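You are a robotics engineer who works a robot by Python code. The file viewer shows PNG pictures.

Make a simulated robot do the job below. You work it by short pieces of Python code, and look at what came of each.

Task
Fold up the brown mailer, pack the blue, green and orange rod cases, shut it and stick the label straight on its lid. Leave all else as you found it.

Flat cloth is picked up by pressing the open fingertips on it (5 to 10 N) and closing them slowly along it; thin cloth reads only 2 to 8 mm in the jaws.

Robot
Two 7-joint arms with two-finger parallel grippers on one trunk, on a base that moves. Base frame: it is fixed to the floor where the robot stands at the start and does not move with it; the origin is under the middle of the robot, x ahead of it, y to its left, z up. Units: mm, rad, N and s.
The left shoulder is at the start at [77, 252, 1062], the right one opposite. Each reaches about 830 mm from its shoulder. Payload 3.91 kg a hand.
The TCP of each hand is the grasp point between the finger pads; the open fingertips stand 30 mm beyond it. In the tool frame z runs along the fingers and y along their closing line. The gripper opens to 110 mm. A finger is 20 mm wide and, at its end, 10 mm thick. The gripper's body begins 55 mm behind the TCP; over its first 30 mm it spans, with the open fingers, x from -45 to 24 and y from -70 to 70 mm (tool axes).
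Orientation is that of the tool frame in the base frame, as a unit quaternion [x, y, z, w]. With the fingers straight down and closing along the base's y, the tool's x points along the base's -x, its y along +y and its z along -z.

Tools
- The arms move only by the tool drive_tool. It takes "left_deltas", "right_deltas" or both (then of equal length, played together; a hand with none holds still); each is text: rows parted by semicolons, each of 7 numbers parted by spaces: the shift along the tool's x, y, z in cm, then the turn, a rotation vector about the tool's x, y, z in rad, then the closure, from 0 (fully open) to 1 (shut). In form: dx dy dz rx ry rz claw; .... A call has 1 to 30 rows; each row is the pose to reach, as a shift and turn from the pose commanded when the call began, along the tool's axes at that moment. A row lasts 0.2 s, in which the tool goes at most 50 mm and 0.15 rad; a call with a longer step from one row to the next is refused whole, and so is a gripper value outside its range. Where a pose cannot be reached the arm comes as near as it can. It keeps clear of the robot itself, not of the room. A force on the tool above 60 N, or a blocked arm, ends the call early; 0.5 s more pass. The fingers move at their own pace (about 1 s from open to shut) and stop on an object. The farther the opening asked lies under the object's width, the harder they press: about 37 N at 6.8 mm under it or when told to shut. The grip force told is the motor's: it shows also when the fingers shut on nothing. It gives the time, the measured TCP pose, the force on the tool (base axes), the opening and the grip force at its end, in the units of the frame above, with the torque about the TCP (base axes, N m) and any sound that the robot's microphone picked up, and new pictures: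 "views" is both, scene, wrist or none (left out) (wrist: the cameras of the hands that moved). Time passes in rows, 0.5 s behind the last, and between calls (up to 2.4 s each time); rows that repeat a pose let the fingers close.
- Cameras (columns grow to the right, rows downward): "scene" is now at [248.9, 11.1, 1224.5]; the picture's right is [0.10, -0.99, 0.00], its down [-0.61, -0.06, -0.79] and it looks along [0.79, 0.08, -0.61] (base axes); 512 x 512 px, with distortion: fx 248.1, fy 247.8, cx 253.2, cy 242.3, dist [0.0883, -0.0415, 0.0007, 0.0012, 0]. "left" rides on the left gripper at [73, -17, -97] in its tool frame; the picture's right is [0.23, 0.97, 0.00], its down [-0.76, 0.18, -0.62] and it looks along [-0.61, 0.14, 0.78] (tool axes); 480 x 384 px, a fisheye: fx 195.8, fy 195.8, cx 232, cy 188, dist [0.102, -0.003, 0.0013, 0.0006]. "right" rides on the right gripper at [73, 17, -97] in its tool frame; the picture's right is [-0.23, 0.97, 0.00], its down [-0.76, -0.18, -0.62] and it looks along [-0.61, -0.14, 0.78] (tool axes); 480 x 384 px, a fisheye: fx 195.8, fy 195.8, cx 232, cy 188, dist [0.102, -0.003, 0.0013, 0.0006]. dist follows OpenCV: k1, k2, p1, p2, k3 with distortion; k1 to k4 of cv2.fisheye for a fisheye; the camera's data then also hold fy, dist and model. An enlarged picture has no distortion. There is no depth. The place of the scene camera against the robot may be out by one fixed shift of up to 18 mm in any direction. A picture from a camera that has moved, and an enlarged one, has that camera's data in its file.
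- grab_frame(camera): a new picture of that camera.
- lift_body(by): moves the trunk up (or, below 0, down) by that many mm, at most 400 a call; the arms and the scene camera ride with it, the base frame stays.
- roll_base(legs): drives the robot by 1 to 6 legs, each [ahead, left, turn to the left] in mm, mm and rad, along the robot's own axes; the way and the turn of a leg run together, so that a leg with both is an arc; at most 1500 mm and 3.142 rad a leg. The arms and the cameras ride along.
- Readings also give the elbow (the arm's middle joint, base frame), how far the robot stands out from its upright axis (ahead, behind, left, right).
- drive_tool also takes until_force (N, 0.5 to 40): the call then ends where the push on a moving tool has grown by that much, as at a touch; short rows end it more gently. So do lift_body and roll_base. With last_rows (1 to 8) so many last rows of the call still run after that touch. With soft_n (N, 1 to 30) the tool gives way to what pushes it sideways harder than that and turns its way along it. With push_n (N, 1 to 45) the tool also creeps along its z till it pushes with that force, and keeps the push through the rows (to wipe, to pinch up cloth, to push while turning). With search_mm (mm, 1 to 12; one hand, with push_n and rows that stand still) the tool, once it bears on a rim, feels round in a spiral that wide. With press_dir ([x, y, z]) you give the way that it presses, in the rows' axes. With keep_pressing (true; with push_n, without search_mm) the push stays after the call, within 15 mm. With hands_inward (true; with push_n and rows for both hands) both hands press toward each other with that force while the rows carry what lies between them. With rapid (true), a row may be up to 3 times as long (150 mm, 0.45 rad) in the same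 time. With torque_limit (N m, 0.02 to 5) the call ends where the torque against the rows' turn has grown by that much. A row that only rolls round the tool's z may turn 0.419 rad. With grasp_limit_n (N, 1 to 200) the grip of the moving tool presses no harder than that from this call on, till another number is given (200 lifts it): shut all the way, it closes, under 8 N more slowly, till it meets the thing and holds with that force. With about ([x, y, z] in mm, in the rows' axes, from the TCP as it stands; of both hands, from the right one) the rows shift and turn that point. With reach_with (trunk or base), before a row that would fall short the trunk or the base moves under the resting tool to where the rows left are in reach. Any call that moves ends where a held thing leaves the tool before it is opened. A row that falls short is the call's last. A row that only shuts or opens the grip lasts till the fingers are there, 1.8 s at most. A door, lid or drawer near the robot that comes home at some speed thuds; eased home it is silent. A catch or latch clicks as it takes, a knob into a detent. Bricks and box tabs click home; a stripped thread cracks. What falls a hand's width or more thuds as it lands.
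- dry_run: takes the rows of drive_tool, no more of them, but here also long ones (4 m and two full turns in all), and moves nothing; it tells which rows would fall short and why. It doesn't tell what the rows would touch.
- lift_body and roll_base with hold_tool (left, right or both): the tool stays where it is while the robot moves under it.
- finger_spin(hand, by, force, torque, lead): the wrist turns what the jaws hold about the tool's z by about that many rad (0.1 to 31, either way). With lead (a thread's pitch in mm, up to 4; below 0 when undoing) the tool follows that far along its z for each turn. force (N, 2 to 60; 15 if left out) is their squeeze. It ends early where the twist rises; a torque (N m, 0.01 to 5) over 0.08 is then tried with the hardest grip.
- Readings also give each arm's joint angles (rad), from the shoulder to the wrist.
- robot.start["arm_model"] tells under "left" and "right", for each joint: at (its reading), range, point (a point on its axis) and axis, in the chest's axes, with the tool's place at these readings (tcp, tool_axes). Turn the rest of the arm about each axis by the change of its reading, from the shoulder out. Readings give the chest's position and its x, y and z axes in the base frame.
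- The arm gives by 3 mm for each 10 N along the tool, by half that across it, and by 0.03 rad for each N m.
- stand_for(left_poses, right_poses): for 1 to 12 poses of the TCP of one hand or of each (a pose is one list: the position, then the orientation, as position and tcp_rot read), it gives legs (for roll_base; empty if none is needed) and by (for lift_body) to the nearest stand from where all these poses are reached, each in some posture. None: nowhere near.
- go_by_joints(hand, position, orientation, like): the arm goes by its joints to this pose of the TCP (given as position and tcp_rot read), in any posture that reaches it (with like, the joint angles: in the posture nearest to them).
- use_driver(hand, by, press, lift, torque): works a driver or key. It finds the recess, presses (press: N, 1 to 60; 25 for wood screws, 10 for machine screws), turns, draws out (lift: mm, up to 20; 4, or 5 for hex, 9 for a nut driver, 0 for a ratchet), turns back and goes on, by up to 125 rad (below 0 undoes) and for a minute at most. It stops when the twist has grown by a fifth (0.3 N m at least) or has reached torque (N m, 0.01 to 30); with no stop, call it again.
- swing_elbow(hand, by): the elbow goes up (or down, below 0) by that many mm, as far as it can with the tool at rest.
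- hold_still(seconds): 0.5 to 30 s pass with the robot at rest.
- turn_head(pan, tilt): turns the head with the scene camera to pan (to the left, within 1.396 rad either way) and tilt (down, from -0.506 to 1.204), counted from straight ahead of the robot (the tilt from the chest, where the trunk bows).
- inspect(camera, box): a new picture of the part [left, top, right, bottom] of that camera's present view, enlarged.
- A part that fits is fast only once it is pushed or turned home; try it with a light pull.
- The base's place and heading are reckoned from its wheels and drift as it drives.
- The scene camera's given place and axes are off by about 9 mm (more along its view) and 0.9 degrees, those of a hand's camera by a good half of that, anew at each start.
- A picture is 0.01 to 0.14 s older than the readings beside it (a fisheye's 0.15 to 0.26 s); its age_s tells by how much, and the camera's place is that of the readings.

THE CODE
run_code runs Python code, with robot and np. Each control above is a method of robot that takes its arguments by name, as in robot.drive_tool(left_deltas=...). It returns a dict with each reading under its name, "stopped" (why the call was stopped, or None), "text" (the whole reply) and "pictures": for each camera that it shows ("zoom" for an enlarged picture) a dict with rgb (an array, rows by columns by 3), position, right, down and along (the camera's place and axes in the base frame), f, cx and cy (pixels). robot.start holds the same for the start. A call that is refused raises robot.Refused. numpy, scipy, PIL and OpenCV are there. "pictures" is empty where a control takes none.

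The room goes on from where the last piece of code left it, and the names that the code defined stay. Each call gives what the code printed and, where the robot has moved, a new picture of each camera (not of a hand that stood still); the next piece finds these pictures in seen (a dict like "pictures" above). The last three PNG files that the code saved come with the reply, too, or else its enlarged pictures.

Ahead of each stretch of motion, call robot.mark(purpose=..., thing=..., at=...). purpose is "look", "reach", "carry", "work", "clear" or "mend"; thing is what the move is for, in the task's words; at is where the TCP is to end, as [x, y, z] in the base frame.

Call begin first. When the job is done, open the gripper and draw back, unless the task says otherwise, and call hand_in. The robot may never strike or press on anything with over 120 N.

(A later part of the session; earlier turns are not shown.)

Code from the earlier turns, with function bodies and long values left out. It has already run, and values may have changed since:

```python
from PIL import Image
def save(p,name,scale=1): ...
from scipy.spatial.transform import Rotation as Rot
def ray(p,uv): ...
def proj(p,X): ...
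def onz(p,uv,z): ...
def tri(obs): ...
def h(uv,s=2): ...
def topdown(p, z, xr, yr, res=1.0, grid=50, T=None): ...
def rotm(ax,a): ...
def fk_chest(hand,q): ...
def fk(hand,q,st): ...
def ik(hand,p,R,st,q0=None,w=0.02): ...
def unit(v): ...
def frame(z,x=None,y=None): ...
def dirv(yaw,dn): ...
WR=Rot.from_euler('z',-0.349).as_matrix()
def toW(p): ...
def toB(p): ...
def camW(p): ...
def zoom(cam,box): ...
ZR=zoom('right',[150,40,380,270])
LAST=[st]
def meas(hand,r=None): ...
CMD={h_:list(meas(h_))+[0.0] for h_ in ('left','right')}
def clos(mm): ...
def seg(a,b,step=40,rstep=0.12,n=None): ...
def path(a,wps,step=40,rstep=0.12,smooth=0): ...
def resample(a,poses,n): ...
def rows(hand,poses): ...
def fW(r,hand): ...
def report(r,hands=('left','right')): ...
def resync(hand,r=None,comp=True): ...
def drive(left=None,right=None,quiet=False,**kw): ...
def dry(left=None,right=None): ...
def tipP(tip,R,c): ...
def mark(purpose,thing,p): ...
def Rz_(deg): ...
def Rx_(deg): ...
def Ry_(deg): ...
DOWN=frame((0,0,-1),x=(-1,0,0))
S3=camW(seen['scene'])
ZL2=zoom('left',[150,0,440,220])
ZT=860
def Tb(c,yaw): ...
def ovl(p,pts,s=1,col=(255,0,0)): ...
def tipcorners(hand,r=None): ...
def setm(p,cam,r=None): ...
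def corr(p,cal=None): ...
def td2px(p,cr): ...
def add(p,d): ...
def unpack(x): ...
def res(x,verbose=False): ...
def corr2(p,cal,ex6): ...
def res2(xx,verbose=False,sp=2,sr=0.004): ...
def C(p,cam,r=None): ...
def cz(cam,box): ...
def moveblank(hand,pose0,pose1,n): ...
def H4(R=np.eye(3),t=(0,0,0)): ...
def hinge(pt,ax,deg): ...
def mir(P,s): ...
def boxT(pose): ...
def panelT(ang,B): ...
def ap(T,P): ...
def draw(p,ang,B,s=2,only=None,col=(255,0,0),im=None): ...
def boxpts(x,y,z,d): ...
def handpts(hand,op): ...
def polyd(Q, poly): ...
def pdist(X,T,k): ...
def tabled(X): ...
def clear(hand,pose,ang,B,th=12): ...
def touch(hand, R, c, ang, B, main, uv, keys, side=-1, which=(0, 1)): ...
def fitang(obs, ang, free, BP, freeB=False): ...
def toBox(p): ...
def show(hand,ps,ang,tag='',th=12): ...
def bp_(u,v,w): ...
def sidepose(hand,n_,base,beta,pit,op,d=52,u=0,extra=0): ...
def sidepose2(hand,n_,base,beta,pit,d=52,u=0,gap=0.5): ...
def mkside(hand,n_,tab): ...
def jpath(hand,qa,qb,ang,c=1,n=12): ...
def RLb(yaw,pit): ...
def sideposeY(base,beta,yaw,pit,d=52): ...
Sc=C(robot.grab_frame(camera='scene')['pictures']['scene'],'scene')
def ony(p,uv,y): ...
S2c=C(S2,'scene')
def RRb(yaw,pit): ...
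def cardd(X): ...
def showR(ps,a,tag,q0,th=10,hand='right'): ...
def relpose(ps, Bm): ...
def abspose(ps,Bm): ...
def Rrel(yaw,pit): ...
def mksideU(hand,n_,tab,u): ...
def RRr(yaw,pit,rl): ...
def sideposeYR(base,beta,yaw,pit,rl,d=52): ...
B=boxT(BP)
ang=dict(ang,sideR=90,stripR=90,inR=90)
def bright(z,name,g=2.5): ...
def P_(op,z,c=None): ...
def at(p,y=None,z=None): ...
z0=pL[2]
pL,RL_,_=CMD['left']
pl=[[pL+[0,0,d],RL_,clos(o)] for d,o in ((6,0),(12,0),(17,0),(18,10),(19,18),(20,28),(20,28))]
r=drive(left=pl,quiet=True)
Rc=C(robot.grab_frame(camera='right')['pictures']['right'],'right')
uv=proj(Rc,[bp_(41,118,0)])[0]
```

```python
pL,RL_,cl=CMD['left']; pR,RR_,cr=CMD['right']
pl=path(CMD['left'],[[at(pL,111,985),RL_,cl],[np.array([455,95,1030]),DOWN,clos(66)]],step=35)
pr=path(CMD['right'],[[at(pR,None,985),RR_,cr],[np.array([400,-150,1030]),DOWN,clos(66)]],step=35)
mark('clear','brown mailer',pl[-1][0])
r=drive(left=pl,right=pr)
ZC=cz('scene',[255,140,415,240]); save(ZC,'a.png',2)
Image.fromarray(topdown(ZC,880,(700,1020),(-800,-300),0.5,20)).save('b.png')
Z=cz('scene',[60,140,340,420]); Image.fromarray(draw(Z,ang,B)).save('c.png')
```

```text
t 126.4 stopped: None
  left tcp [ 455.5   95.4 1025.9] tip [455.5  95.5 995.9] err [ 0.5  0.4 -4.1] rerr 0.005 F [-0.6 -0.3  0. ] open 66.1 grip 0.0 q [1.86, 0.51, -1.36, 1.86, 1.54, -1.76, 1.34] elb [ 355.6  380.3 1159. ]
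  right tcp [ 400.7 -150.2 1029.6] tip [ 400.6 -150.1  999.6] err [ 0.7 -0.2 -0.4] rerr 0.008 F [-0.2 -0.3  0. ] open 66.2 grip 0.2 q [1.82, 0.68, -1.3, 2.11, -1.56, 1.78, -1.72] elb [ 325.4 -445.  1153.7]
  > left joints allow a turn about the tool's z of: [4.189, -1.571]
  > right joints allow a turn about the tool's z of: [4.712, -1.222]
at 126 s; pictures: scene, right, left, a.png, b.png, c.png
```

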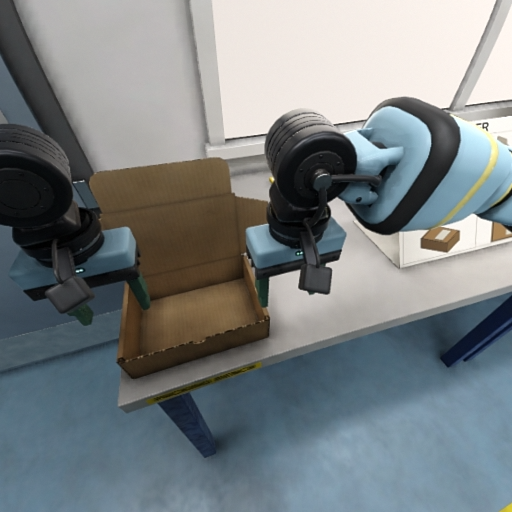

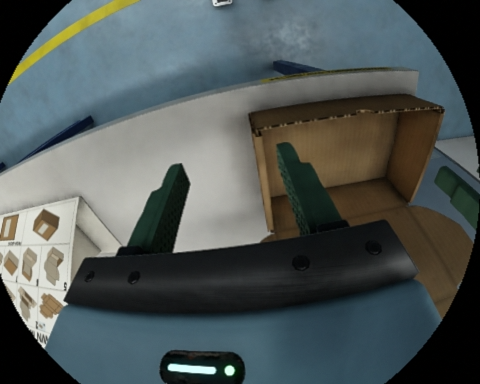

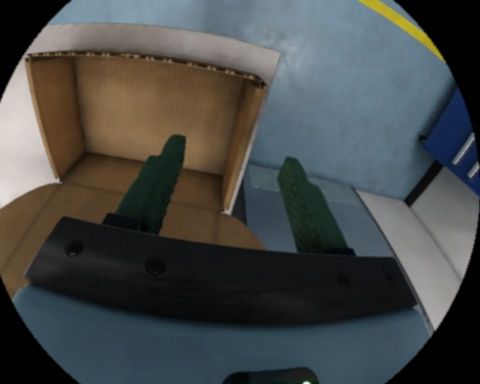

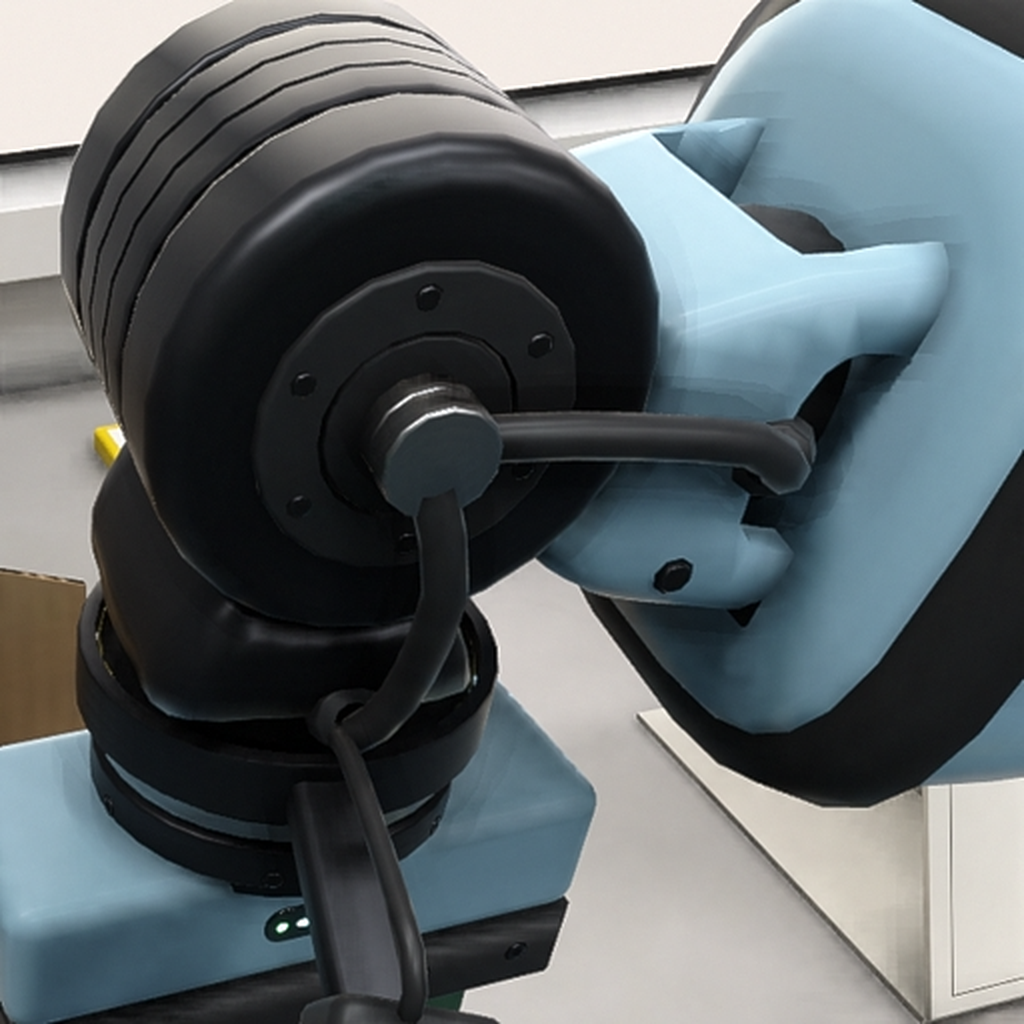

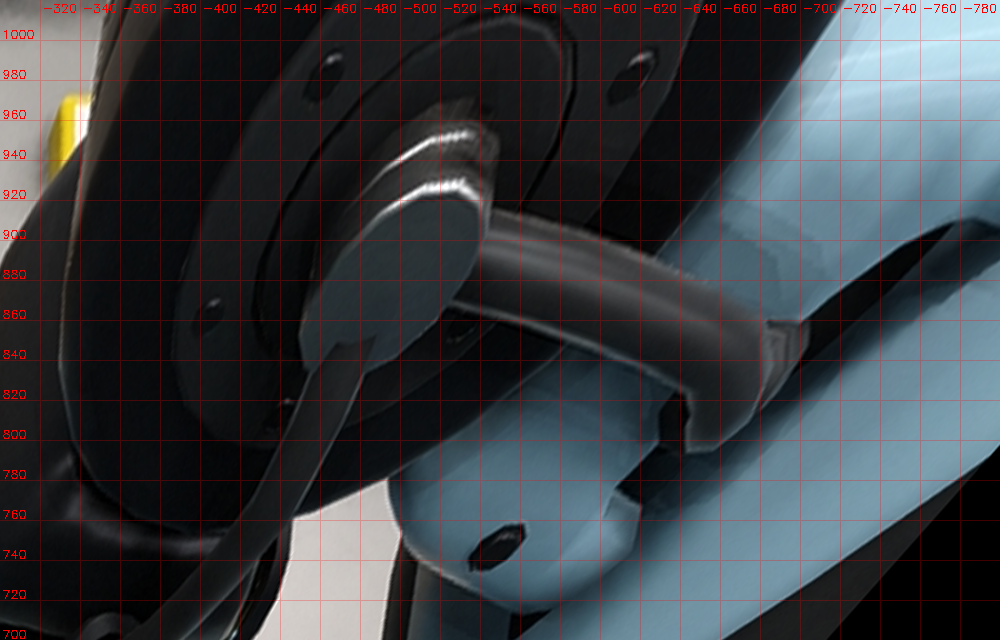

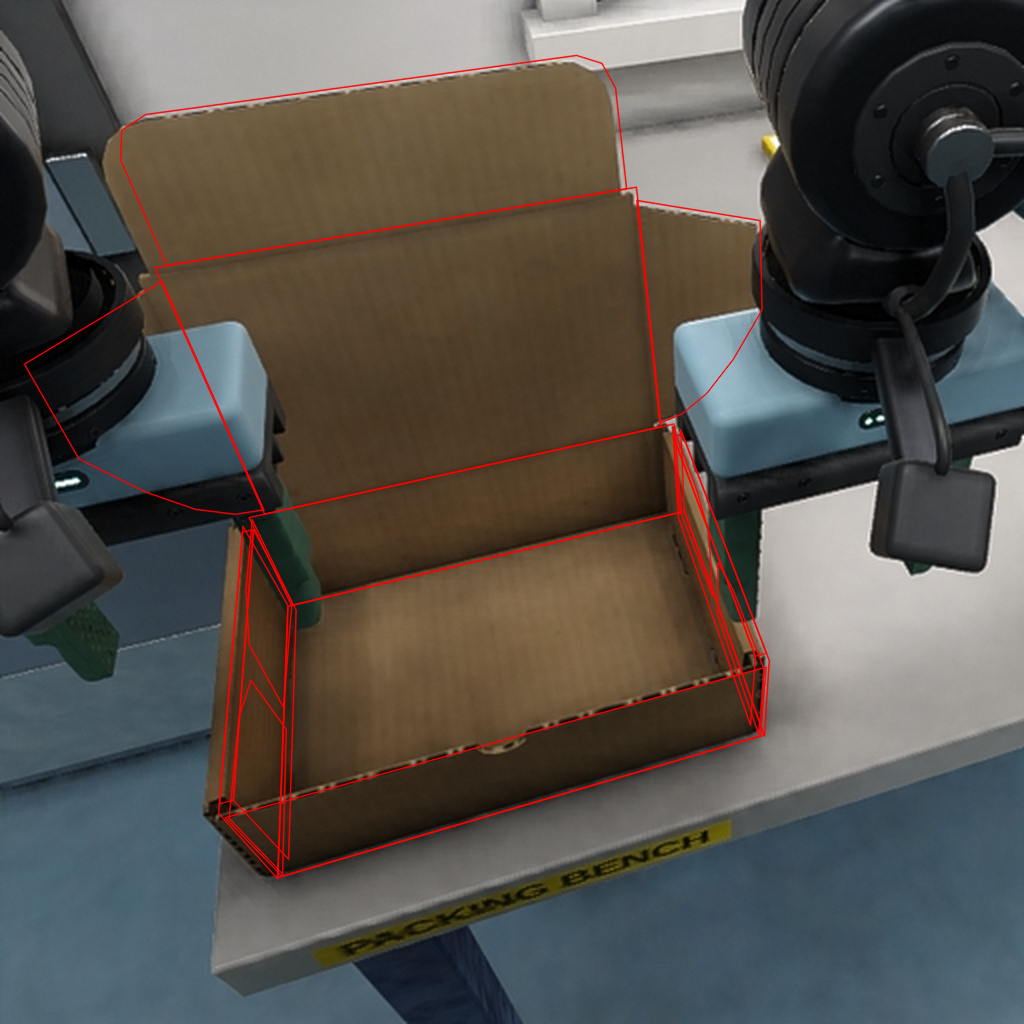

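```python
S3c=corr(setm(dict(S3),'scene')); ZRc=corr(ZR); ZL2c=corr(ZL2)
a=topdown(S2c,878,(700,1020),(-850,-300),0.55,20); b=topdown(ZRc,878,(700,1020),(-850,-300),0.55,20)
Image.fromarray(np.vstack([a,b])).save('a.png')
Image.fromarray(topdown(Sc,878,(700,1020),(-850,-300),0.55,20)).save('b.png')
save(ZL2,'c.png',2)
```

```text
at 126 s; pictures: a.png, b.png, c.png
```

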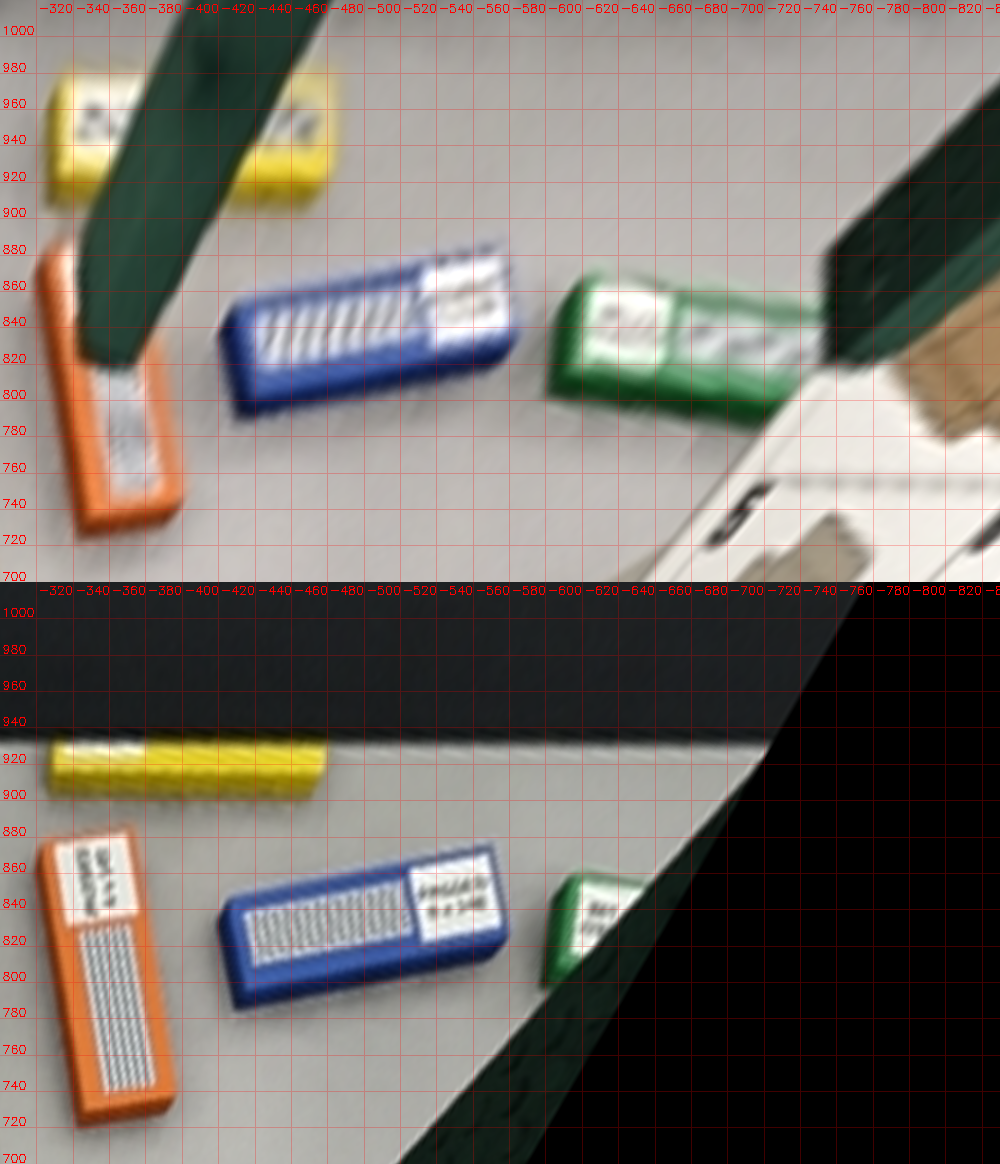

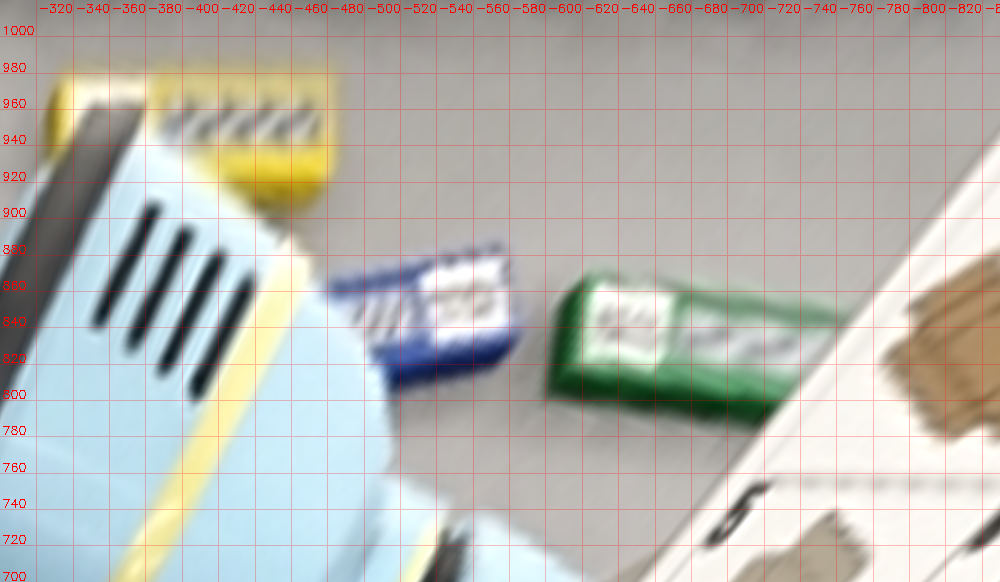

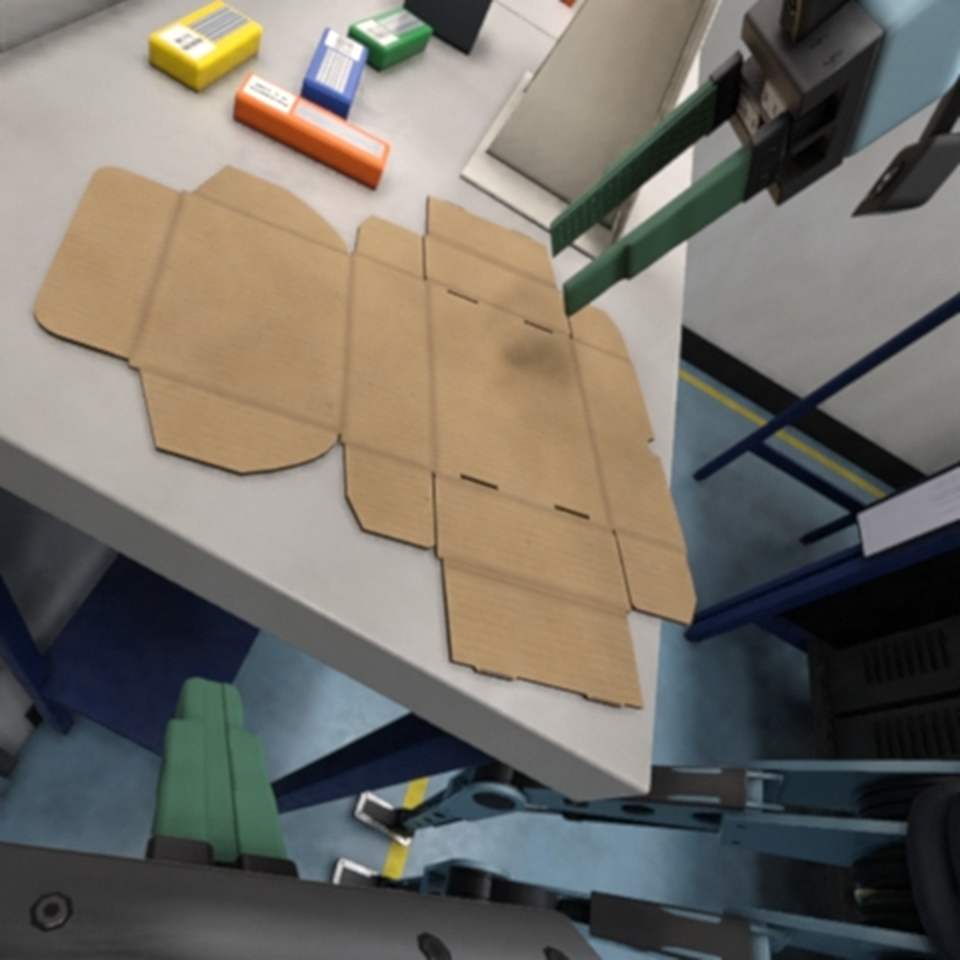

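```python
print('stand corner',onz(ZL2c,[h((470,50))],ZT))
def st_at(x,y,hd,lift=0):
    pit=np.radians(21.7-lift*10.5/120); Rw=Rz_(hd); Cw=Rw@Ry_(np.degrees(pit)); cw=np.array([x,y,0])+Rw@np.array([32-lift*0.23,0,1191+lift])
    s=dict(LAST[0]); s['chest axes']=(WR@Cw).T; s['chest position']=toB(cw); return s
def cardd(X):
    a=np.array([487,0,860.]); b=np.array([634,0,1126.]); e=b-a
    t=np.clip((X-a)@e/(e@e),0,1); d=X-a-t[:,None]*e; d[:,1]=np.maximum(X[:,1]+492,0); return np.linalg.norm(d,axis=1)
BP=np.array([489,-8,-0.7]); B=boxT(BP); Rb=Rz_(BP[2]); ang.update(back=85,lid=-2)
def lidd(X):
    T=panelT(ang,B); return np.min([pdist(X,T,k) for k in ('lid','tuck','dustL','dustR')],axis=0)
def armpts(pts):
    P=np.array([toW(x) for x in pts]); return np.vstack([np.linspace(P[1],P[3],8),np.linspace(P[3],P[5],8)]),P
def Rdown(camyaw,tilt=0):
    # camera side toward camyaw; tilt: fingers point away from the camera side
    x=dirv(camyaw,0); return frame(-np.cos(np.radians(tilt))*np.array([0,0,1.])-np.sin(np.radians(tilt))*x,x=x)
keys=[('box',tipP((489,-8,868),Rdown(90),0)),('boxup',tipP((480,-20,980),Rdown(90),0)),('corr',tipP((510,-270,990),Rdown(110),0)),('mid',tipP((680,-350,970),Rdown(110),0)),('blue',tipP((834,-490,862),Rdown(100),0)),('greenup',tipP((833,-665,930),Rdown(83,12),0)),('green',tipP((833,-665,862),Rdown(83,12),0)),('orange',tipP((806,-360,862),Rdown(189),0))]
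def evalstand(x,y,hd,lift,verbose=False):
    s=st_at(x,y,hd,lift); q=np.array([1.6,0.6,-1.4,1.8,1.4,-1.6,0]); out=[]
    for nm,ps in keys:
        q,e,er,pts=ik('left',toB(ps[0]),WR@ps[1],s,q0=q); A,P=armpts(pts)
        out.append((e+300*er,cardd(A).min(),lidd(A).min(),q[3]))
        if verbose: print(nm,'err %.0f card %.0f lid %.0f'%out[-1][:3],np.round(q,2).tolist(),P[3],P[1])
    o=np.array(out); return o[:,0].max(),o[:,1].min(),o[:,2].min(),o[:,3].max(),o[:,3].min()
for st_ in [(170,-400,-45,0),(170,-500,-45,0),(140,-520,-45,0),(170,-500,-45,60),(200,-540,-30,0),(230,-560,-20,0),(130,-470,-55,0),(120,-430,-45,0)]:
    print(st_,np.round(evalstand(*st_),2).tolist())
evalstand(170,-500,-45,0,True)
```

```text
stand corner [[ 771.7 -927.1  860. ]]
(170, -400, -45, 0) [148.23, 128.23, 66.47, 2.51, 1.05]
(170, -500, -45, 0) [141.36, 126.92, 40.54, 2.51, 1.36]
(140, -520, -45, 0) [116.66, 106.9, 53.19, 2.51, 1.26]
(170, -500, -45, 60) [111.77, 137.3, 59.2, 2.51, 1.19]
(200, -540, -30, 0) [109.69, 126.77, 83.15, 2.51, 1.29]
(230, -560, -20, 0) [106.9, 119.71, 23.69, 2.51, 1.21]
(130, -470, -55, 0) [104.13, 82.34, 34.16, 2.51, 1.29]
(120, -430, -45, 0) [90.08, 87.57, 73.12, 2.51, 0.88]
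box err 0 card 264 lid 41 [-0.36, 2.01, -1.77, 2.08, 1.54, 0.92, -0.87] [ 657.8 -188.3 1273.1] [ 384.  -357.6 1183.6]
boxup err 0 card 246 lid 96 [-0.55, 2.17, -1.97, 2.17, 1.37, 1.25, -0.83] [ 677.2 -239.1 1291.6] [ 384.  -357.6 1183.6]
corr err 141 card 127 lid 107 [-1.15, 2.57, -1.73, 2.51, 1.3, 1.73, -0.41] [ 715.4 -397.4 1199. ] [ 384.  -357.6 1183.6]
mid err 0 card 162 lid 134 [1.06, 2.05, -0.91, 2.37, 1.72, -1.19, -0.01] [ 550.6  -91.7 1298.6] [ 384.  -357.6 1183.6]
blue err 0 card 178 lid 129 [1.63, 1.27, -1.48, 1.64, 1.46, -1.37, -0.23] [ 688.7 -225.5 1146.7] [ 384.  -357.6 1183.6]
greenup err 0 card 142 lid 198 [1.85, 0.94, -1.53, 1.41, 1.61, -1.33, -0.44] [ 716.8 -336.6 1162.1] [ 384.  -357.6 1183.6]
green err 0 card 135 lid 187 [1.67, 0.91, -1.46, 1.36, 1.52, -1.24, -0.47] [ 712.4 -341.9 1123.9] [ 384.  -357.6 1183.6]
orange err 0 card 221 lid 56 [1.2, 1.64, -1.17, 1.85, 1.52, -1.22, 1.17] [ 629.  -130.4 1187.9] [ 384.  -357.6 1183.6]
at 126 s; pictures: none, as the robot has not moved
```

```python
import dis
p=robot.grab_frame(camera='scene')
print(p.keys())
pic=p['pictures']['scene']
save(pic,'s.png',2)
print(type(LAST),len(LAST), LAST[0].keys() if LAST else None)
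print(LAST[0]['text'])
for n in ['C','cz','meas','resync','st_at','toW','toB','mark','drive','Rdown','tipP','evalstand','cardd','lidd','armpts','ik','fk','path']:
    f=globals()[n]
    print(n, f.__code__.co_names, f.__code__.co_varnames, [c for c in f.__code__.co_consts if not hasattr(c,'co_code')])
```

```text
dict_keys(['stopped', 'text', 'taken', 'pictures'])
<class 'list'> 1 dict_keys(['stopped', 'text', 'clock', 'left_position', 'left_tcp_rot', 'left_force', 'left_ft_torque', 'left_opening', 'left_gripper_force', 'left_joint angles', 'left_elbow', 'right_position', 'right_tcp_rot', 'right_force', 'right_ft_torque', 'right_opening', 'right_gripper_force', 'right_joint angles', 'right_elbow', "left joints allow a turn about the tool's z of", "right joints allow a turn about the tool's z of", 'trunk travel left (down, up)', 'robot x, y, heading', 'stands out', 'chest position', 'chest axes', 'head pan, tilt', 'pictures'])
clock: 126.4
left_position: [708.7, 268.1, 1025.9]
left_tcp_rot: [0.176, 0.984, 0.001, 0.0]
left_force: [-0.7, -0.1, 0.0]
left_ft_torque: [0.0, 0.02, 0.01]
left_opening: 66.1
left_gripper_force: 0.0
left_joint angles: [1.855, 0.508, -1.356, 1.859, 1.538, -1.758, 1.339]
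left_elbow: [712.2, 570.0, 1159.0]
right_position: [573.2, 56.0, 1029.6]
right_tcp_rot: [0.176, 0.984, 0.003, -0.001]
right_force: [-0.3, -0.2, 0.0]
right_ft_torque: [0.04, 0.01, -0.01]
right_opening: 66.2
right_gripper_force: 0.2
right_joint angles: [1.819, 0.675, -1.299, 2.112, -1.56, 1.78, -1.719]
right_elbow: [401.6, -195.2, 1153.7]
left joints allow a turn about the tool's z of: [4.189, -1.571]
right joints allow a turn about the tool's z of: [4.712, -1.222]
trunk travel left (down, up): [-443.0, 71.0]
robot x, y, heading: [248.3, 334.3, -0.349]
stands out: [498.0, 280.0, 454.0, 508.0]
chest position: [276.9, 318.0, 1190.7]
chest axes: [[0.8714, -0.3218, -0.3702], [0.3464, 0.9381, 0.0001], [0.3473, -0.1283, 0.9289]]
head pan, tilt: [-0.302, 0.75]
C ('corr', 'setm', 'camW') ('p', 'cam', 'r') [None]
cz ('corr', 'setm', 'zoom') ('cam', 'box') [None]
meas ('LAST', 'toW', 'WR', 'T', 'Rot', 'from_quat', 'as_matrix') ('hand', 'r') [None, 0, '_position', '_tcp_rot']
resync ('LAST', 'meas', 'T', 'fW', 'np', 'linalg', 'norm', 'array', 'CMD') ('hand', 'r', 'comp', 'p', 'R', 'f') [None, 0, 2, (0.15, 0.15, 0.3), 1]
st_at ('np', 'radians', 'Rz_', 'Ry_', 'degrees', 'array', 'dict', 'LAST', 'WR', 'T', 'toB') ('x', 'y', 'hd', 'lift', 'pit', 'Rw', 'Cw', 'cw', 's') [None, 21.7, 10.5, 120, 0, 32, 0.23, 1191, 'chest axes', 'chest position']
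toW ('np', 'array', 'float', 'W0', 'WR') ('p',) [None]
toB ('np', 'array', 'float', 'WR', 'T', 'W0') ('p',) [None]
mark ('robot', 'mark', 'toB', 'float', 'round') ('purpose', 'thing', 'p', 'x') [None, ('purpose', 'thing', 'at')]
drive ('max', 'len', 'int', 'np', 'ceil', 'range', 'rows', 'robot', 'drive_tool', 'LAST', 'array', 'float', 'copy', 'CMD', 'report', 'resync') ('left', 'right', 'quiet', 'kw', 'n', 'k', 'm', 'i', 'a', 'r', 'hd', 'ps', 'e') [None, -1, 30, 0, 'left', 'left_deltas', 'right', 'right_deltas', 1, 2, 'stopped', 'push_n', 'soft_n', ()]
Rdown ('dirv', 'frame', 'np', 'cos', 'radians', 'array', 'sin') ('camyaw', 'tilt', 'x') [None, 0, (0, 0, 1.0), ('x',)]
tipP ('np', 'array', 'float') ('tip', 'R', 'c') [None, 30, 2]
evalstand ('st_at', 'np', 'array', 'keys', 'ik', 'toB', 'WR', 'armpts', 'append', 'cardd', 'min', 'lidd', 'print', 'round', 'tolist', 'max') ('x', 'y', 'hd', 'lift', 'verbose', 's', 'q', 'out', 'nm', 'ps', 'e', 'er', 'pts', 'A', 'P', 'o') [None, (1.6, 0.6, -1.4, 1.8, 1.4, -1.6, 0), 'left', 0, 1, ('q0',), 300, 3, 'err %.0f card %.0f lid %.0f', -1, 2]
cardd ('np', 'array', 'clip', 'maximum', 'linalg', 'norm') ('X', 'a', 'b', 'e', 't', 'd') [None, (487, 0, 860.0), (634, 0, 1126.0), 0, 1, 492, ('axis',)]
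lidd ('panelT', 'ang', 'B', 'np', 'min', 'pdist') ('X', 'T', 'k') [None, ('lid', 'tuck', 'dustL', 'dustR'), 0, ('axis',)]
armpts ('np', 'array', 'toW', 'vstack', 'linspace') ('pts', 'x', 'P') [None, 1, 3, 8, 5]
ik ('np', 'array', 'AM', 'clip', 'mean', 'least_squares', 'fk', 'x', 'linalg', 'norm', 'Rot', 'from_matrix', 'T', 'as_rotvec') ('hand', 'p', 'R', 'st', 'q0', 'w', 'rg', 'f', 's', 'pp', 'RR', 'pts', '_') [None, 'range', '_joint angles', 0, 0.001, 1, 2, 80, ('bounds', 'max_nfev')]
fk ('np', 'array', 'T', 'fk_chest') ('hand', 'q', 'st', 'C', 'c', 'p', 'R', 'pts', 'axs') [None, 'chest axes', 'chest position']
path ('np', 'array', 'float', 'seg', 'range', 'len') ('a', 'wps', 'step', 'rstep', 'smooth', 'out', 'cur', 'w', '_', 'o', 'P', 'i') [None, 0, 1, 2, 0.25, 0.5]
at 126 s; pictures: s.png
```

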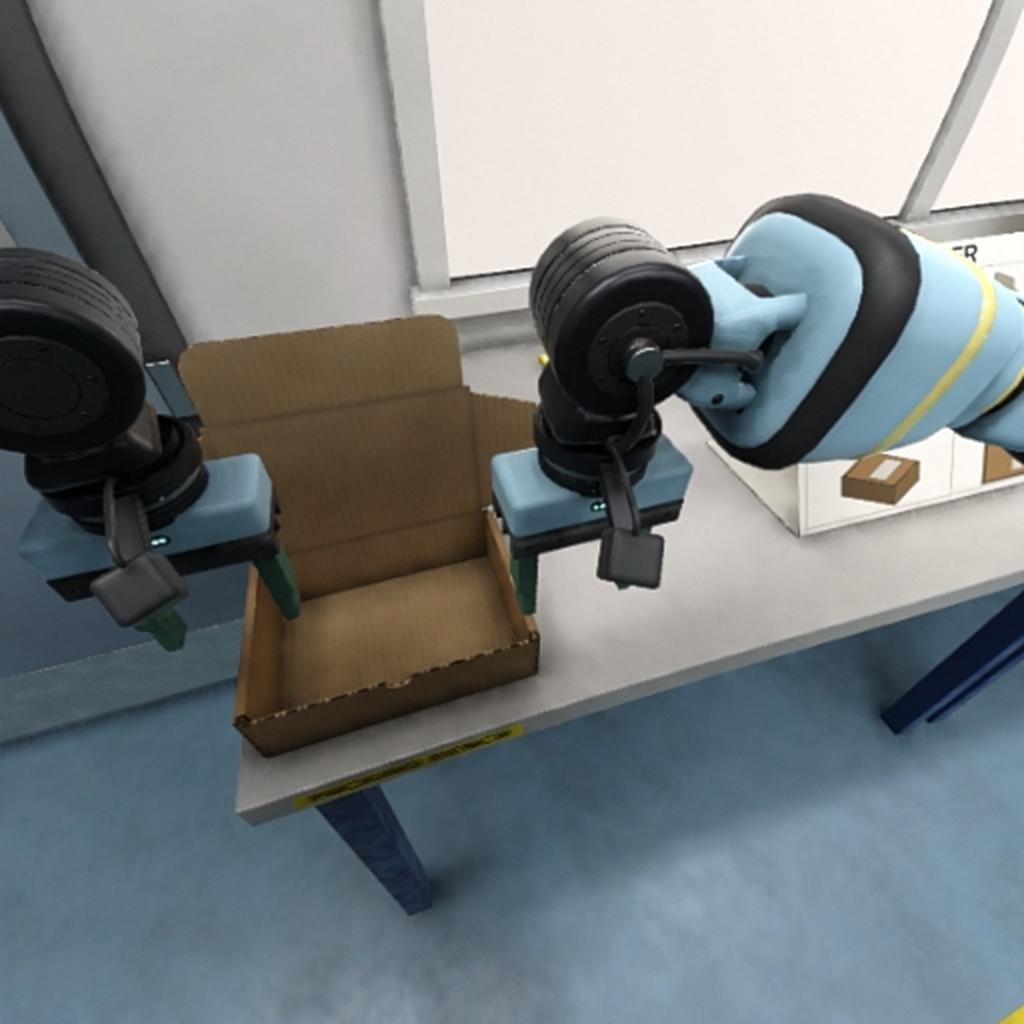

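```python
np.set_printoptions(precision=2,suppress=True,linewidth=160)
am=robot.start['arm_model']['left']
print(am.keys() if isinstance(am,dict) else type(am))
print(am)
s=st_at(0,0,0,0)
print(s['chest position'],s['chest axes'])
s=st_at(0,0,0,120)
print(s['chest position'],s['chest axes'])
q=np.array(LAST[0]['left_joint angles'])
o=fk('left',q,LAST[0]); print([toW(x) for x in o[2]], toW(o[0]))
print(dis.dis(st_at))
```

```text
dict_keys(['at', 'range', 'point', 'axis', 'slides', 'tcp', 'tool_axes'])
{'at': [2.24903, 0.71, -1.10863, 2.09544, 1.94028, -1.97955, 1.48475], 'range': [[-1.15192, 2.96706], [-0.40143, 2.56563], [-2.56563, 2.56563], [0.03491, 2.51327], [-2.86234, 2.86234], [-2.00713, 2.00713], [-3.00197, 3.00197]], 'point': [[20.0, 182.0, 0.0], [20.0, 252.0, 0.0], [79.0, 317.1, 47.5], [221.8, 448.5, 179.8], [225.5, 365.4, 240.1], [195.2, 174.5, 319.3], [224.6, 174.5, 272.7]], 'axis': [[0.0, -1.0, 0.0], [-0.6275, 0.0, 0.7786], [-0.5905, -0.6518, -0.4759], [0.7879, -0.3382, -0.5146], [0.1448, 0.914, -0.379], [-0.8426, -0.0869, -0.5315], [-0.5335, 0.0003, 0.8458]], 'slides': [False, False, False, False, False, False, False], 'tcp': [296.6, 174.4, 158.6], 'tool_axes': [[-0.8458, -0.0009, -0.5335], [-0.0007, 1.0, -0.0007], [0.5335, -0.0003, -0.8458]]}
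[ 278.07  323.26 1191.  ] [[ 0.87 -0.32 -0.37]
 [ 0.34  0.94  0.  ]
 [ 0.35 -0.13  0.93]]
[ 252.13  332.7  1311.  ] [[ 0.92 -0.34 -0.19]
 [ 0.34  0.94  0.  ]
 [ 0.18 -0.07  0.98]]
[array([  52.14,  176.57, 1183.31]), array([  52.47,  246.57, 1183.32]), array([ 139.56,  294.74, 1175.02]), array([ 357.41,  381.31, 1160.75]), array([ 408.38,  293.76, 1177.86]), array([ 454.56,   93.7 , 1216.29]), array([ 454.55,   93.85, 1161.19])] [ 454.54   94.13 1026.28]
  3           RESUME                   0

  4           LOAD_GLOBAL              0 (np)
              LOAD_ATTR                3 (radians + NULL|self)
              LOAD_CONST               1 (21.7)
              LOAD_FAST                3 (lift)
              LOAD_CONST               2 (10.5)
              BINARY_OP                5 (*)
              LOAD_CONST               3 (120)
              BINARY_OP               11 (/)
              BINARY_OP               10 (-)
              CALL                     1
              STORE_FAST               4 (pit)
              LOAD_GLOBAL              5 (Rz_ + NULL)
              LOAD_FAST                2 (hd)
              CALL                     1
              STORE_FAST_LOAD_FAST    85 (Rw, Rw)
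              LOAD_GLOBAL              7 (Ry_ + NULL)
              LOAD_GLOBAL              0 (np)
              LOAD_ATTR                9 (degrees + NULL|self)
              LOAD_FAST                4 (pit)
              CALL                     1
              CALL                     1
              BINARY_OP                4 (@)
              STORE_FAST               6 (Cw)
              LOAD_GLOBAL              0 (np)
              LOAD_ATTR               11 (array + NULL|self)
              LOAD_FAST_LOAD_FAST      1 (x, y)
              LOAD_CONST               4 (0)
              BUILD_LIST               3
              CALL                     1
              LOAD_FAST                5 (Rw)
              LOAD_GLOBAL              0 (np)
              LOAD_ATTR               11 (array + NULL|self)
              LOAD_CONST               5 (32)
              LOAD_FAST                3 (lift)
              LOAD_CONST               6 (0.23)
              BINARY_OP                5 (*)
              BINARY_OP               10 (-)
              LOAD_CONST               4 (0)
              LOAD_CONST               7 (1191)
              LOAD_FAST                3 (lift)
              BINARY_OP                0 (+)
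              BUILD_LIST               3
              CALL                     1
              BINARY_OP                4 (@)
              BINARY_OP                0 (+)
              STORE_FAST               7 (cw)

  5           LOAD_GLOBAL             13 (dict + NULL)
              LOAD_GLOBAL             14 (LAST)
              LOAD_CONST               4 (0)
              BINARY_SUBSCR
              CALL                     1
              STORE_FAST               8 (s)
              LOAD_GLOBAL             16 (WR)
              LOAD_FAST                6 (Cw)
              BINARY_OP                4 (@)
              LOAD_ATTR               18 (T)
              LOAD_FAST                8 (s)
              LOAD_CONST               8 ('chest axes')
              STORE_SUBSCR
              LOAD_GLOBAL             21 (toB + NULL)
              LOAD_FAST                7 (cw)
              CALL                     1
              LOAD_FAST                8 (s)
              LOAD_CONST               9 ('chest position')
              STORE_SUBSCR
              LOAD_FAST                8 (s)
              RETURN_VALUE
None
at 126 s; pictures: none, as the robot has not moved
```

```python
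L1,L2=334.,309.
def elbow_at(S,Wp,psi):
    d=Wp-S; D=np.linalg.norm(d)
    if D>L1+L2-8 or D<205: return None
    e=d/D; a=(L1**2-L2**2+D*D)/(2*D); r=np.sqrt(L1**2-a*a)
    l=np.cross([0,0,1.],e); l/=np.linalg.norm(l); u=np.cross(e,l)
    return S+a*e+r*(np.cos(np.radians(psi))*l+np.sin(np.radians(psi))*u)
def linkpts(S,E,Wp): return np.vstack([np.linspace(S,E,8),np.linspace(E,Wp,10)])
wr={'box':(489,-8,1085),'boxup':(485,-8,1185),'c1':(490,-200,1185),'c2':(540,-300,1185),'c3':(620,-335,1180),'c4':(720,-355,1160),'orange':(806,-360,1083),'blue':(834,-490,1083),'green':(834,-611,1076),'greenup':(834,-600,1130)}
for Sz in (1184,1250):
  for psi in (0,20,45):
    res=[]
    for sx in range(240,441,20):
        for sy in range(-460,-239,20):
            S=np.array([sx,sy,Sz],float); cm=lm=1e9; ok=True; dmin=1e9
            for k,w in wr.items():
                w=np.array(w,float); E=elbow_at(S,w,psi)
                if E is None: ok=False;break
                P=linkpts(S,E,w); cm=min(cm,cardd(P).min()); dmin=min(dmin,np.linalg.norm(w-S))
                if k not in('box','boxup','c1'): lm=min(lm,lidd(P).min())
            if ok: res.append((min(cm,lm),sx,sy,cm,lm,dmin))
    res.sort(reverse=True)
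    print(Sz,psi,[tuple(int(v) for v in r) for r in res[:5]])
```

```text
1184 0 [(79, 320, -460, 79, 85, 272), (79, 340, -460, 93, 79, 256), (78, 320, -440, 83, 78, 260), (74, 360, -460, 106, 74, 240), (73, 340, -440, 97, 73, 244)]
1184 20 [(110, 360, -460, 110, 110, 240), (103, 380, -460, 123, 103, 226), (99, 340, -440, 99, 107, 244), (99, 360, -440, 113, 99, 228), (96, 340, -460, 96, 119, 256)]
1184 45 [(137, 400, -460, 137, 180, 212), (137, 380, -440, 137, 180, 212), (136, 380, -460, 136, 180, 226), (124, 360, -420, 124, 178, 216), (124, 360, -440, 124, 180, 228)]
1250 0 [(99, 360, -460, 99, 100, 249), (89, 380, -460, 112, 89, 235), (89, 340, -440, 89, 97, 252), (86, 340, -460, 86, 107, 264), (85, 360, -440, 103, 85, 237)]
1250 20 [(122, 380, -460, 127, 122, 235), (117, 400, -460, 139, 117, 222), (116, 360, -440, 116, 119, 237), (114, 380, -440, 129, 114, 222), (113, 360, -460, 113, 129, 249)]
1250 45 [(164, 420, -460, 164, 180, 210), (158, 400, -440, 158, 180, 208), (158, 400, -460, 158, 180, 222), (147, 380, -440, 147, 180, 222), (147, 380, -460, 147, 180, 235)]
at 126 s; pictures: none, as the robot has not moved
```

```python
def simpath(poses,sts,q0,hand='left',pr=1):
    q=np.array(q0); out=[]
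    for i,ps in enumerate(poses):
        s=sts[i] if isinstance(sts,list) else sts
        r=ik(hand,toB(ps[0]),WR.T@ps[1],s,q0=q)
        q=r[0]; pts=fk(hand,q,s)[2]; A=armpts(pts); P=np.array([toW(x) for x in pts])
        out.append((q.copy(),r[1],cardd(A).min(),lidd(A).min(),P))
        if pr and (i%pr==0 or i==len(poses)-1): print(i,ps[0].round(),q.round(2),'err %.0f card %.0f lid %.0f'%(r[1],out[-1][2],out[-1][3]),'elb',P[3].round())
    return out
def sim_stand(x,y,hd,lift):
    q=np.array(LAST[0]['left_joint angles'])
    p0=[np.array([455,95,1030.+lift]),CMD['left'][1],0.4]
    sts=[st_at(x*t,y*t,hd*t,lift) for t in np.linspace(0,1,13)]
    o=simpath([p0]*13,sts,q,pr=4); s=sts[-1]
    wp=[[np.array([470,-120,1060.]),Rdown(180),.4],[np.array([500,-240,1030.]),Rdown(182),.4],[np.array([600,-330,1010.]),Rdown(185),.4],[np.array([790,-360,980.]),Rdown(189),.4],[np.array([806,-360,893.]),Rdown(189),.4],
        [np.array([790,-360,980.]),Rdown(189),.4],[np.array([620,-335,1000.]),Rdown(160),.4],[np.array([510,-260,1000.]),Rdown(120),.4],[np.array([485,-100,1000.]),Rdown(90),.4],[np.array([489,-8,990.]),Rdown(90),.4],[np.array([489,-8,897.]),Rdown(90),.4],
        [np.array([489,-8,990.]),Rdown(90),.4],[np.array([485,-100,1000.]),Rdown(90),.4],[np.array([510,-260,1000.]),Rdown(90),.4],[np.array([620,-335,1000.]),Rdown(90),.4],[np.array([780,-420,980.]),Rdown(90),.4],[np.array([834,-600,960.]),Rdown(83),.4],[np.array([832,-675,893.]),Rdown(83),.4]]
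    ps=path(p0,wp,step=60,rstep=0.3)
    o=simpath(ps,s,o[-1][0],pr=2)
sim_stand(146,-573,-45,65)
```

```text
Traceback (most recent call last):
  File "code94", line 20, in <module>
    sim_stand(146,-573,-45,65)
    ~~~~~~~~~^^^^^^^^^^^^^^^^^
  File "code94", line 14, in sim_stand
    o=simpath([p0]*13,sts,q,pr=4); s=sts[-1]
  File "code94", line 7, in simpath
    out.append((q.copy(),r[1],cardd(A).min(),lidd(A).min(),P))
                              ~~~~~^^^
  File "code89", line 8, in cardd
    t=np.clip((X-a)@e/(e@e),0,1); d=X-a-t[:,None]*e; d[:,1]=np.maximum(X[:,1]+492,0); return np.linalg.norm(d,axis=1)
               ~^~
ValueError: setting an array element with a sequence. The requested array has an inhomogeneous shape after 1 dimensions. The detected shape was (2,) + inhomogeneous part.
at 126 s; pictures: none, as the robot has not moved
```

```python
def simpath(poses,sts,q0,hand='left',pr=1):
    q=np.array(q0); out=[]
    for i,ps in enumerate(poses):
        s=sts[i] if isinstance(sts,list) else sts
        r=ik(hand,toB(ps[0]),WR.T@ps[1],s,q0=q)
        q=r[0]; pts=fk(hand,q,s)[2]; P=np.array([toW(x) for x in pts]); A=linkpts(P[1],P[3],P[5])
        out.append((q.copy(),r[1],cardd(A).min(),lidd(A).min(),P))
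        if pr and (i%pr==0 or i==len(poses)-1): print(i,ps[0].round(),q.round(2),'err %.0f card %.0f lid %.0f'%(r[1],out[-1][2],out[-1][3]),'elb',P[3].round())
    return out
print(np.abs(WR.T@CMD['left'][1]-Rot.from_quat(LAST[0]['left_tcp_rot']).as_matrix()).max(), np.abs(WR@CMD['left'][1]-Rot.from_quat(LAST[0]['left_tcp_rot']).as_matrix()).max())
print(dis.dis(meas))
```

```text
0.6885921316271683 0.00467560472661499
  4           RESUME                   0

  5           LOAD_FAST                1 (r)
              COPY                     1
              TO_BOOL
              POP_JUMP_IF_TRUE         9 (to L1)
              POP_TOP
              LOAD_GLOBAL              0 (LAST)
              LOAD_CONST               1 (0)
              BINARY_SUBSCR
      L1:     STORE_FAST               1 (r)

  6           LOAD_GLOBAL              3 (toW + NULL)
              LOAD_FAST_LOAD_FAST     16 (r, hand)
              LOAD_CONST               2 ('_position')
              BINARY_OP                0 (+)
              BINARY_SUBSCR
              CALL                     1
              LOAD_GLOBAL              4 (WR)
              LOAD_ATTR                6 (T)
              LOAD_GLOBAL              8 (Rot)
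              LOAD_ATTR               11 (from_quat + NULL|self)
              LOAD_FAST_LOAD_FAST     16 (r, hand)
              LOAD_CONST               3 ('_tcp_rot')
              BINARY_OP                0 (+)
              BINARY_SUBSCR
              CALL                     1
              LOAD_ATTR               13 (as_matrix + NULL|self)
              CALL                     0
              BINARY_OP                4 (@)
              BUILD_TUPLE              2
              RETURN_VALUE
None
at 126 s; pictures: none, as the robot has not moved
```

```python
def simpath(poses,sts,q0,hand='left',pr=1):
    q=np.array(q0); out=[]
    for i,ps in enumerate(poses):
        s=sts[i] if isinstance(sts,list) else sts
        r=ik(hand,toB(ps[0]),WR@ps[1],s,q0=q)
        q=r[0]; pts=fk(hand,q,s)[2]; P=np.array([toW(x) for x in pts]); A=linkpts(P[1],P[3],P[5])
        out.append((q.copy(),r[1],cardd(A).min(),lidd(A).min(),P))
        if pr and (i%pr==0 or i==len(poses)-1): print(i,ps[0].round(),q.round(2),'err %.0f card %.0f lid %.0f'%(r[1],out[-1][2],out[-1][3]),'elb',P[3].round())
    return out
sim_stand(146,-573,-45,65)
```

```text
0 [ 455.   95. 1095.] [ 2.09  0.48 -1.77  1.79  1.76 -1.44  1.28] err 0 card 634 lid 198 elb [ 338.  379. 1318.]
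4 [ 455.   95. 1095.] [ 1.96  1.51 -1.56  2.32  1.66 -1.66  1.07] err 0 card 634 lid 198 elb [ 282.  349. 1256.]
8 [ 455.   95. 1095.] [ 1.75  2.51 -1.44  2.2   1.68 -1.58  0.22] err 0 card 500 lid 198 elb [ 149.  134. 1279.]
12 [ 455.   95. 1095.] [ 2.17  2.57 -1.13  1.11  1.03 -2.01 -0.84] err 45 card 317 lid 184 elb [ 314.  -96. 1180.]
0 [ 459.   41. 1086.] [ 2.14  2.57 -1.25  1.23  1.18 -2.01 -0.66] err 79 card 317 lid 149 elb [ 314.  -95. 1185.]
2 [ 466.  -66. 1069.] [ 2.07  2.57 -1.46  1.74  1.45 -2.01 -0.07] err 112 card 317 lid 114 elb [ 314.  -93. 1197.]
4 [ 480. -160. 1050.] [ 2.12  2.57 -1.56  2.27  1.52 -2.01  0.5 ] err 93 card 317 lid 136 elb [ 317.  -95. 1182.]
6 [ 500. -240. 1030.] [ 0.35  2.57 -1.68  2.51  2.86 -0.08 -0.56] err 18 card 302 lid 157 elb [ 480. -259. 1512.]
8 [ 567. -300. 1017.] [ 1.24  2.41 -1.56  2.51  1.52 -0.97  0.98] err 3 card 219 lid 190 elb [ 393. -116. 1381.]
10 [ 648. -338. 1002.] [ 1.25  2.12 -1.43  2.31  1.54 -1.08  1.11] err 0 card 169 lid 173 elb [ 478. -124. 1338.]
12 [ 742. -352.  988.] [ 1.03  1.89 -1.2   1.97  1.64 -1.1   1.03] err 0 card 184 lid 166 elb [ 546. -158. 1316.]
14 [ 798. -360.  936.] [ 0.82  1.7  -1.04  1.7   1.63 -1.07  0.96] err 0 card 207 lid 148 elb [ 588. -187. 1273.]
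16 [ 798. -360.  936.] [ 0.78  1.7  -1.01  1.7   1.64 -1.06  0.96] err 0 card 207 lid 149 elb [ 589. -188. 1275.]
18 [ 733. -352.  987.] [ 0.98  1.92 -1.18  2.    1.64 -1.06  0.89] err 0 card 179 lid 172 elb [ 544. -158. 1325.]
20 [ 620. -335. 1000.] [ 1.24  2.17 -1.47  2.4   1.49 -1.04  0.7 ] err 0 card 170 lid 179 elb [ 462. -121. 1346.]
22 [ 547. -285. 1000.] [ 0.88  2.43 -1.56  2.51  1.48 -0.61  0.1 ] err 7 card 235 lid 167 elb [ 427. -158. 1442.]
24 [ 502. -207. 1000.] [-0.29  2.43 -1.59  2.47  1.61  0.59 -0.5 ] err 0 card 291 lid 142 elb [ 608. -341. 1447.]
26 [ 485. -100. 1000.] [-0.45  2.19 -1.76  2.17  1.45  0.89 -0.76] err 0 card 275 lid 116 elb [ 630. -294. 1381.]
28 [489.  -8. 990.] [-0.46  1.98 -1.86  1.82  1.37  1.03 -0.62] err 0 card 276 lid 102 elb [ 620. -242. 1334.]
30 [489.  -8. 897.] [-0.39  1.81 -1.72  1.71  1.44  0.82 -0.65] err 0 card 279 lid 65 elb [ 603. -207. 1293.]
32 [489.  -8. 990.] [-0.46  1.98 -1.86  1.82  1.37  1.03 -0.62] err 0 card 276 lid 102 elb [ 620. -242. 1334.]
34 [ 485. -100. 1000.] [-0.45  2.19 -1.76  2.17  1.45  0.89 -0.76] err 0 card 275 lid 116 elb [ 630. -294. 1381.]
36 [ 502. -207. 1000.] [-0.31  2.43 -1.58  2.47  1.61  0.6  -0.85] err 0 card 290 lid 142 elb [ 610. -342. 1445.]
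38 [ 547. -285. 1000.] [ 0.1   2.51 -1.33  2.51  1.87  0.04 -0.89] err 7 card 235 lid 167 elb [ 543. -302. 1496.]
40 [ 620. -335. 1000.] [ 1.24  2.17 -1.47  2.4   1.49 -1.04 -0.52] err 0 card 170 lid 178 elb [ 462. -121. 1346.]
42 [ 700. -378.  990.] [ 1.03  1.92 -1.2   2.14  1.57 -1.09 -0.51] err 0 card 143 lid 175 elb [ 540. -156. 1323.]
44 [ 780. -420.  980.] [ 0.42  1.72 -0.53  1.83  1.63 -1.17 -0.59] err 0 card 169 lid 170 elb [ 599. -201. 1290.]
46 [ 807. -510.  970.] [ 1.51  1.37 -1.44  1.67  1.48 -1.37 -0.55] err 0 card 146 lid 172 elb [ 640. -258. 1223.]
48 [ 834. -600.  960.] [ 1.64  1.1  -1.58  1.41  1.51 -1.37 -0.59] err 0 card 130 lid 241 elb [ 673. -344. 1213.]
50 [ 832. -675.  893.] [ 1.51  0.83 -1.52  1.15  1.44 -1.3  -0.58] err 0 card 78 lid 274 elb [ 674. -425. 1170.]
at 126 s; pictures: none, as the robot has not moved
```

```python
save(robot.start['pictures']['scene'],'start.png',2)
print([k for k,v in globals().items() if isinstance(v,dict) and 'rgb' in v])
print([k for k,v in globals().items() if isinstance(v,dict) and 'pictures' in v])
```

```text
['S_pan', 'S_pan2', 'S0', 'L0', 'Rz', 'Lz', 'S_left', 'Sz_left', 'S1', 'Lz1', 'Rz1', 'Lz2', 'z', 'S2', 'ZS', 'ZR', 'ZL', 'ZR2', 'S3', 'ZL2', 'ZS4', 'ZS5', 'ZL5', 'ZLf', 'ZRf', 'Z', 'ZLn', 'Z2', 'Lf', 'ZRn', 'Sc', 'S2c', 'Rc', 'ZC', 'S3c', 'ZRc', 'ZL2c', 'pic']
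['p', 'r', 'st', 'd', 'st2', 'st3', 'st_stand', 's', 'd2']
at 126 s; pictures: start.png
```

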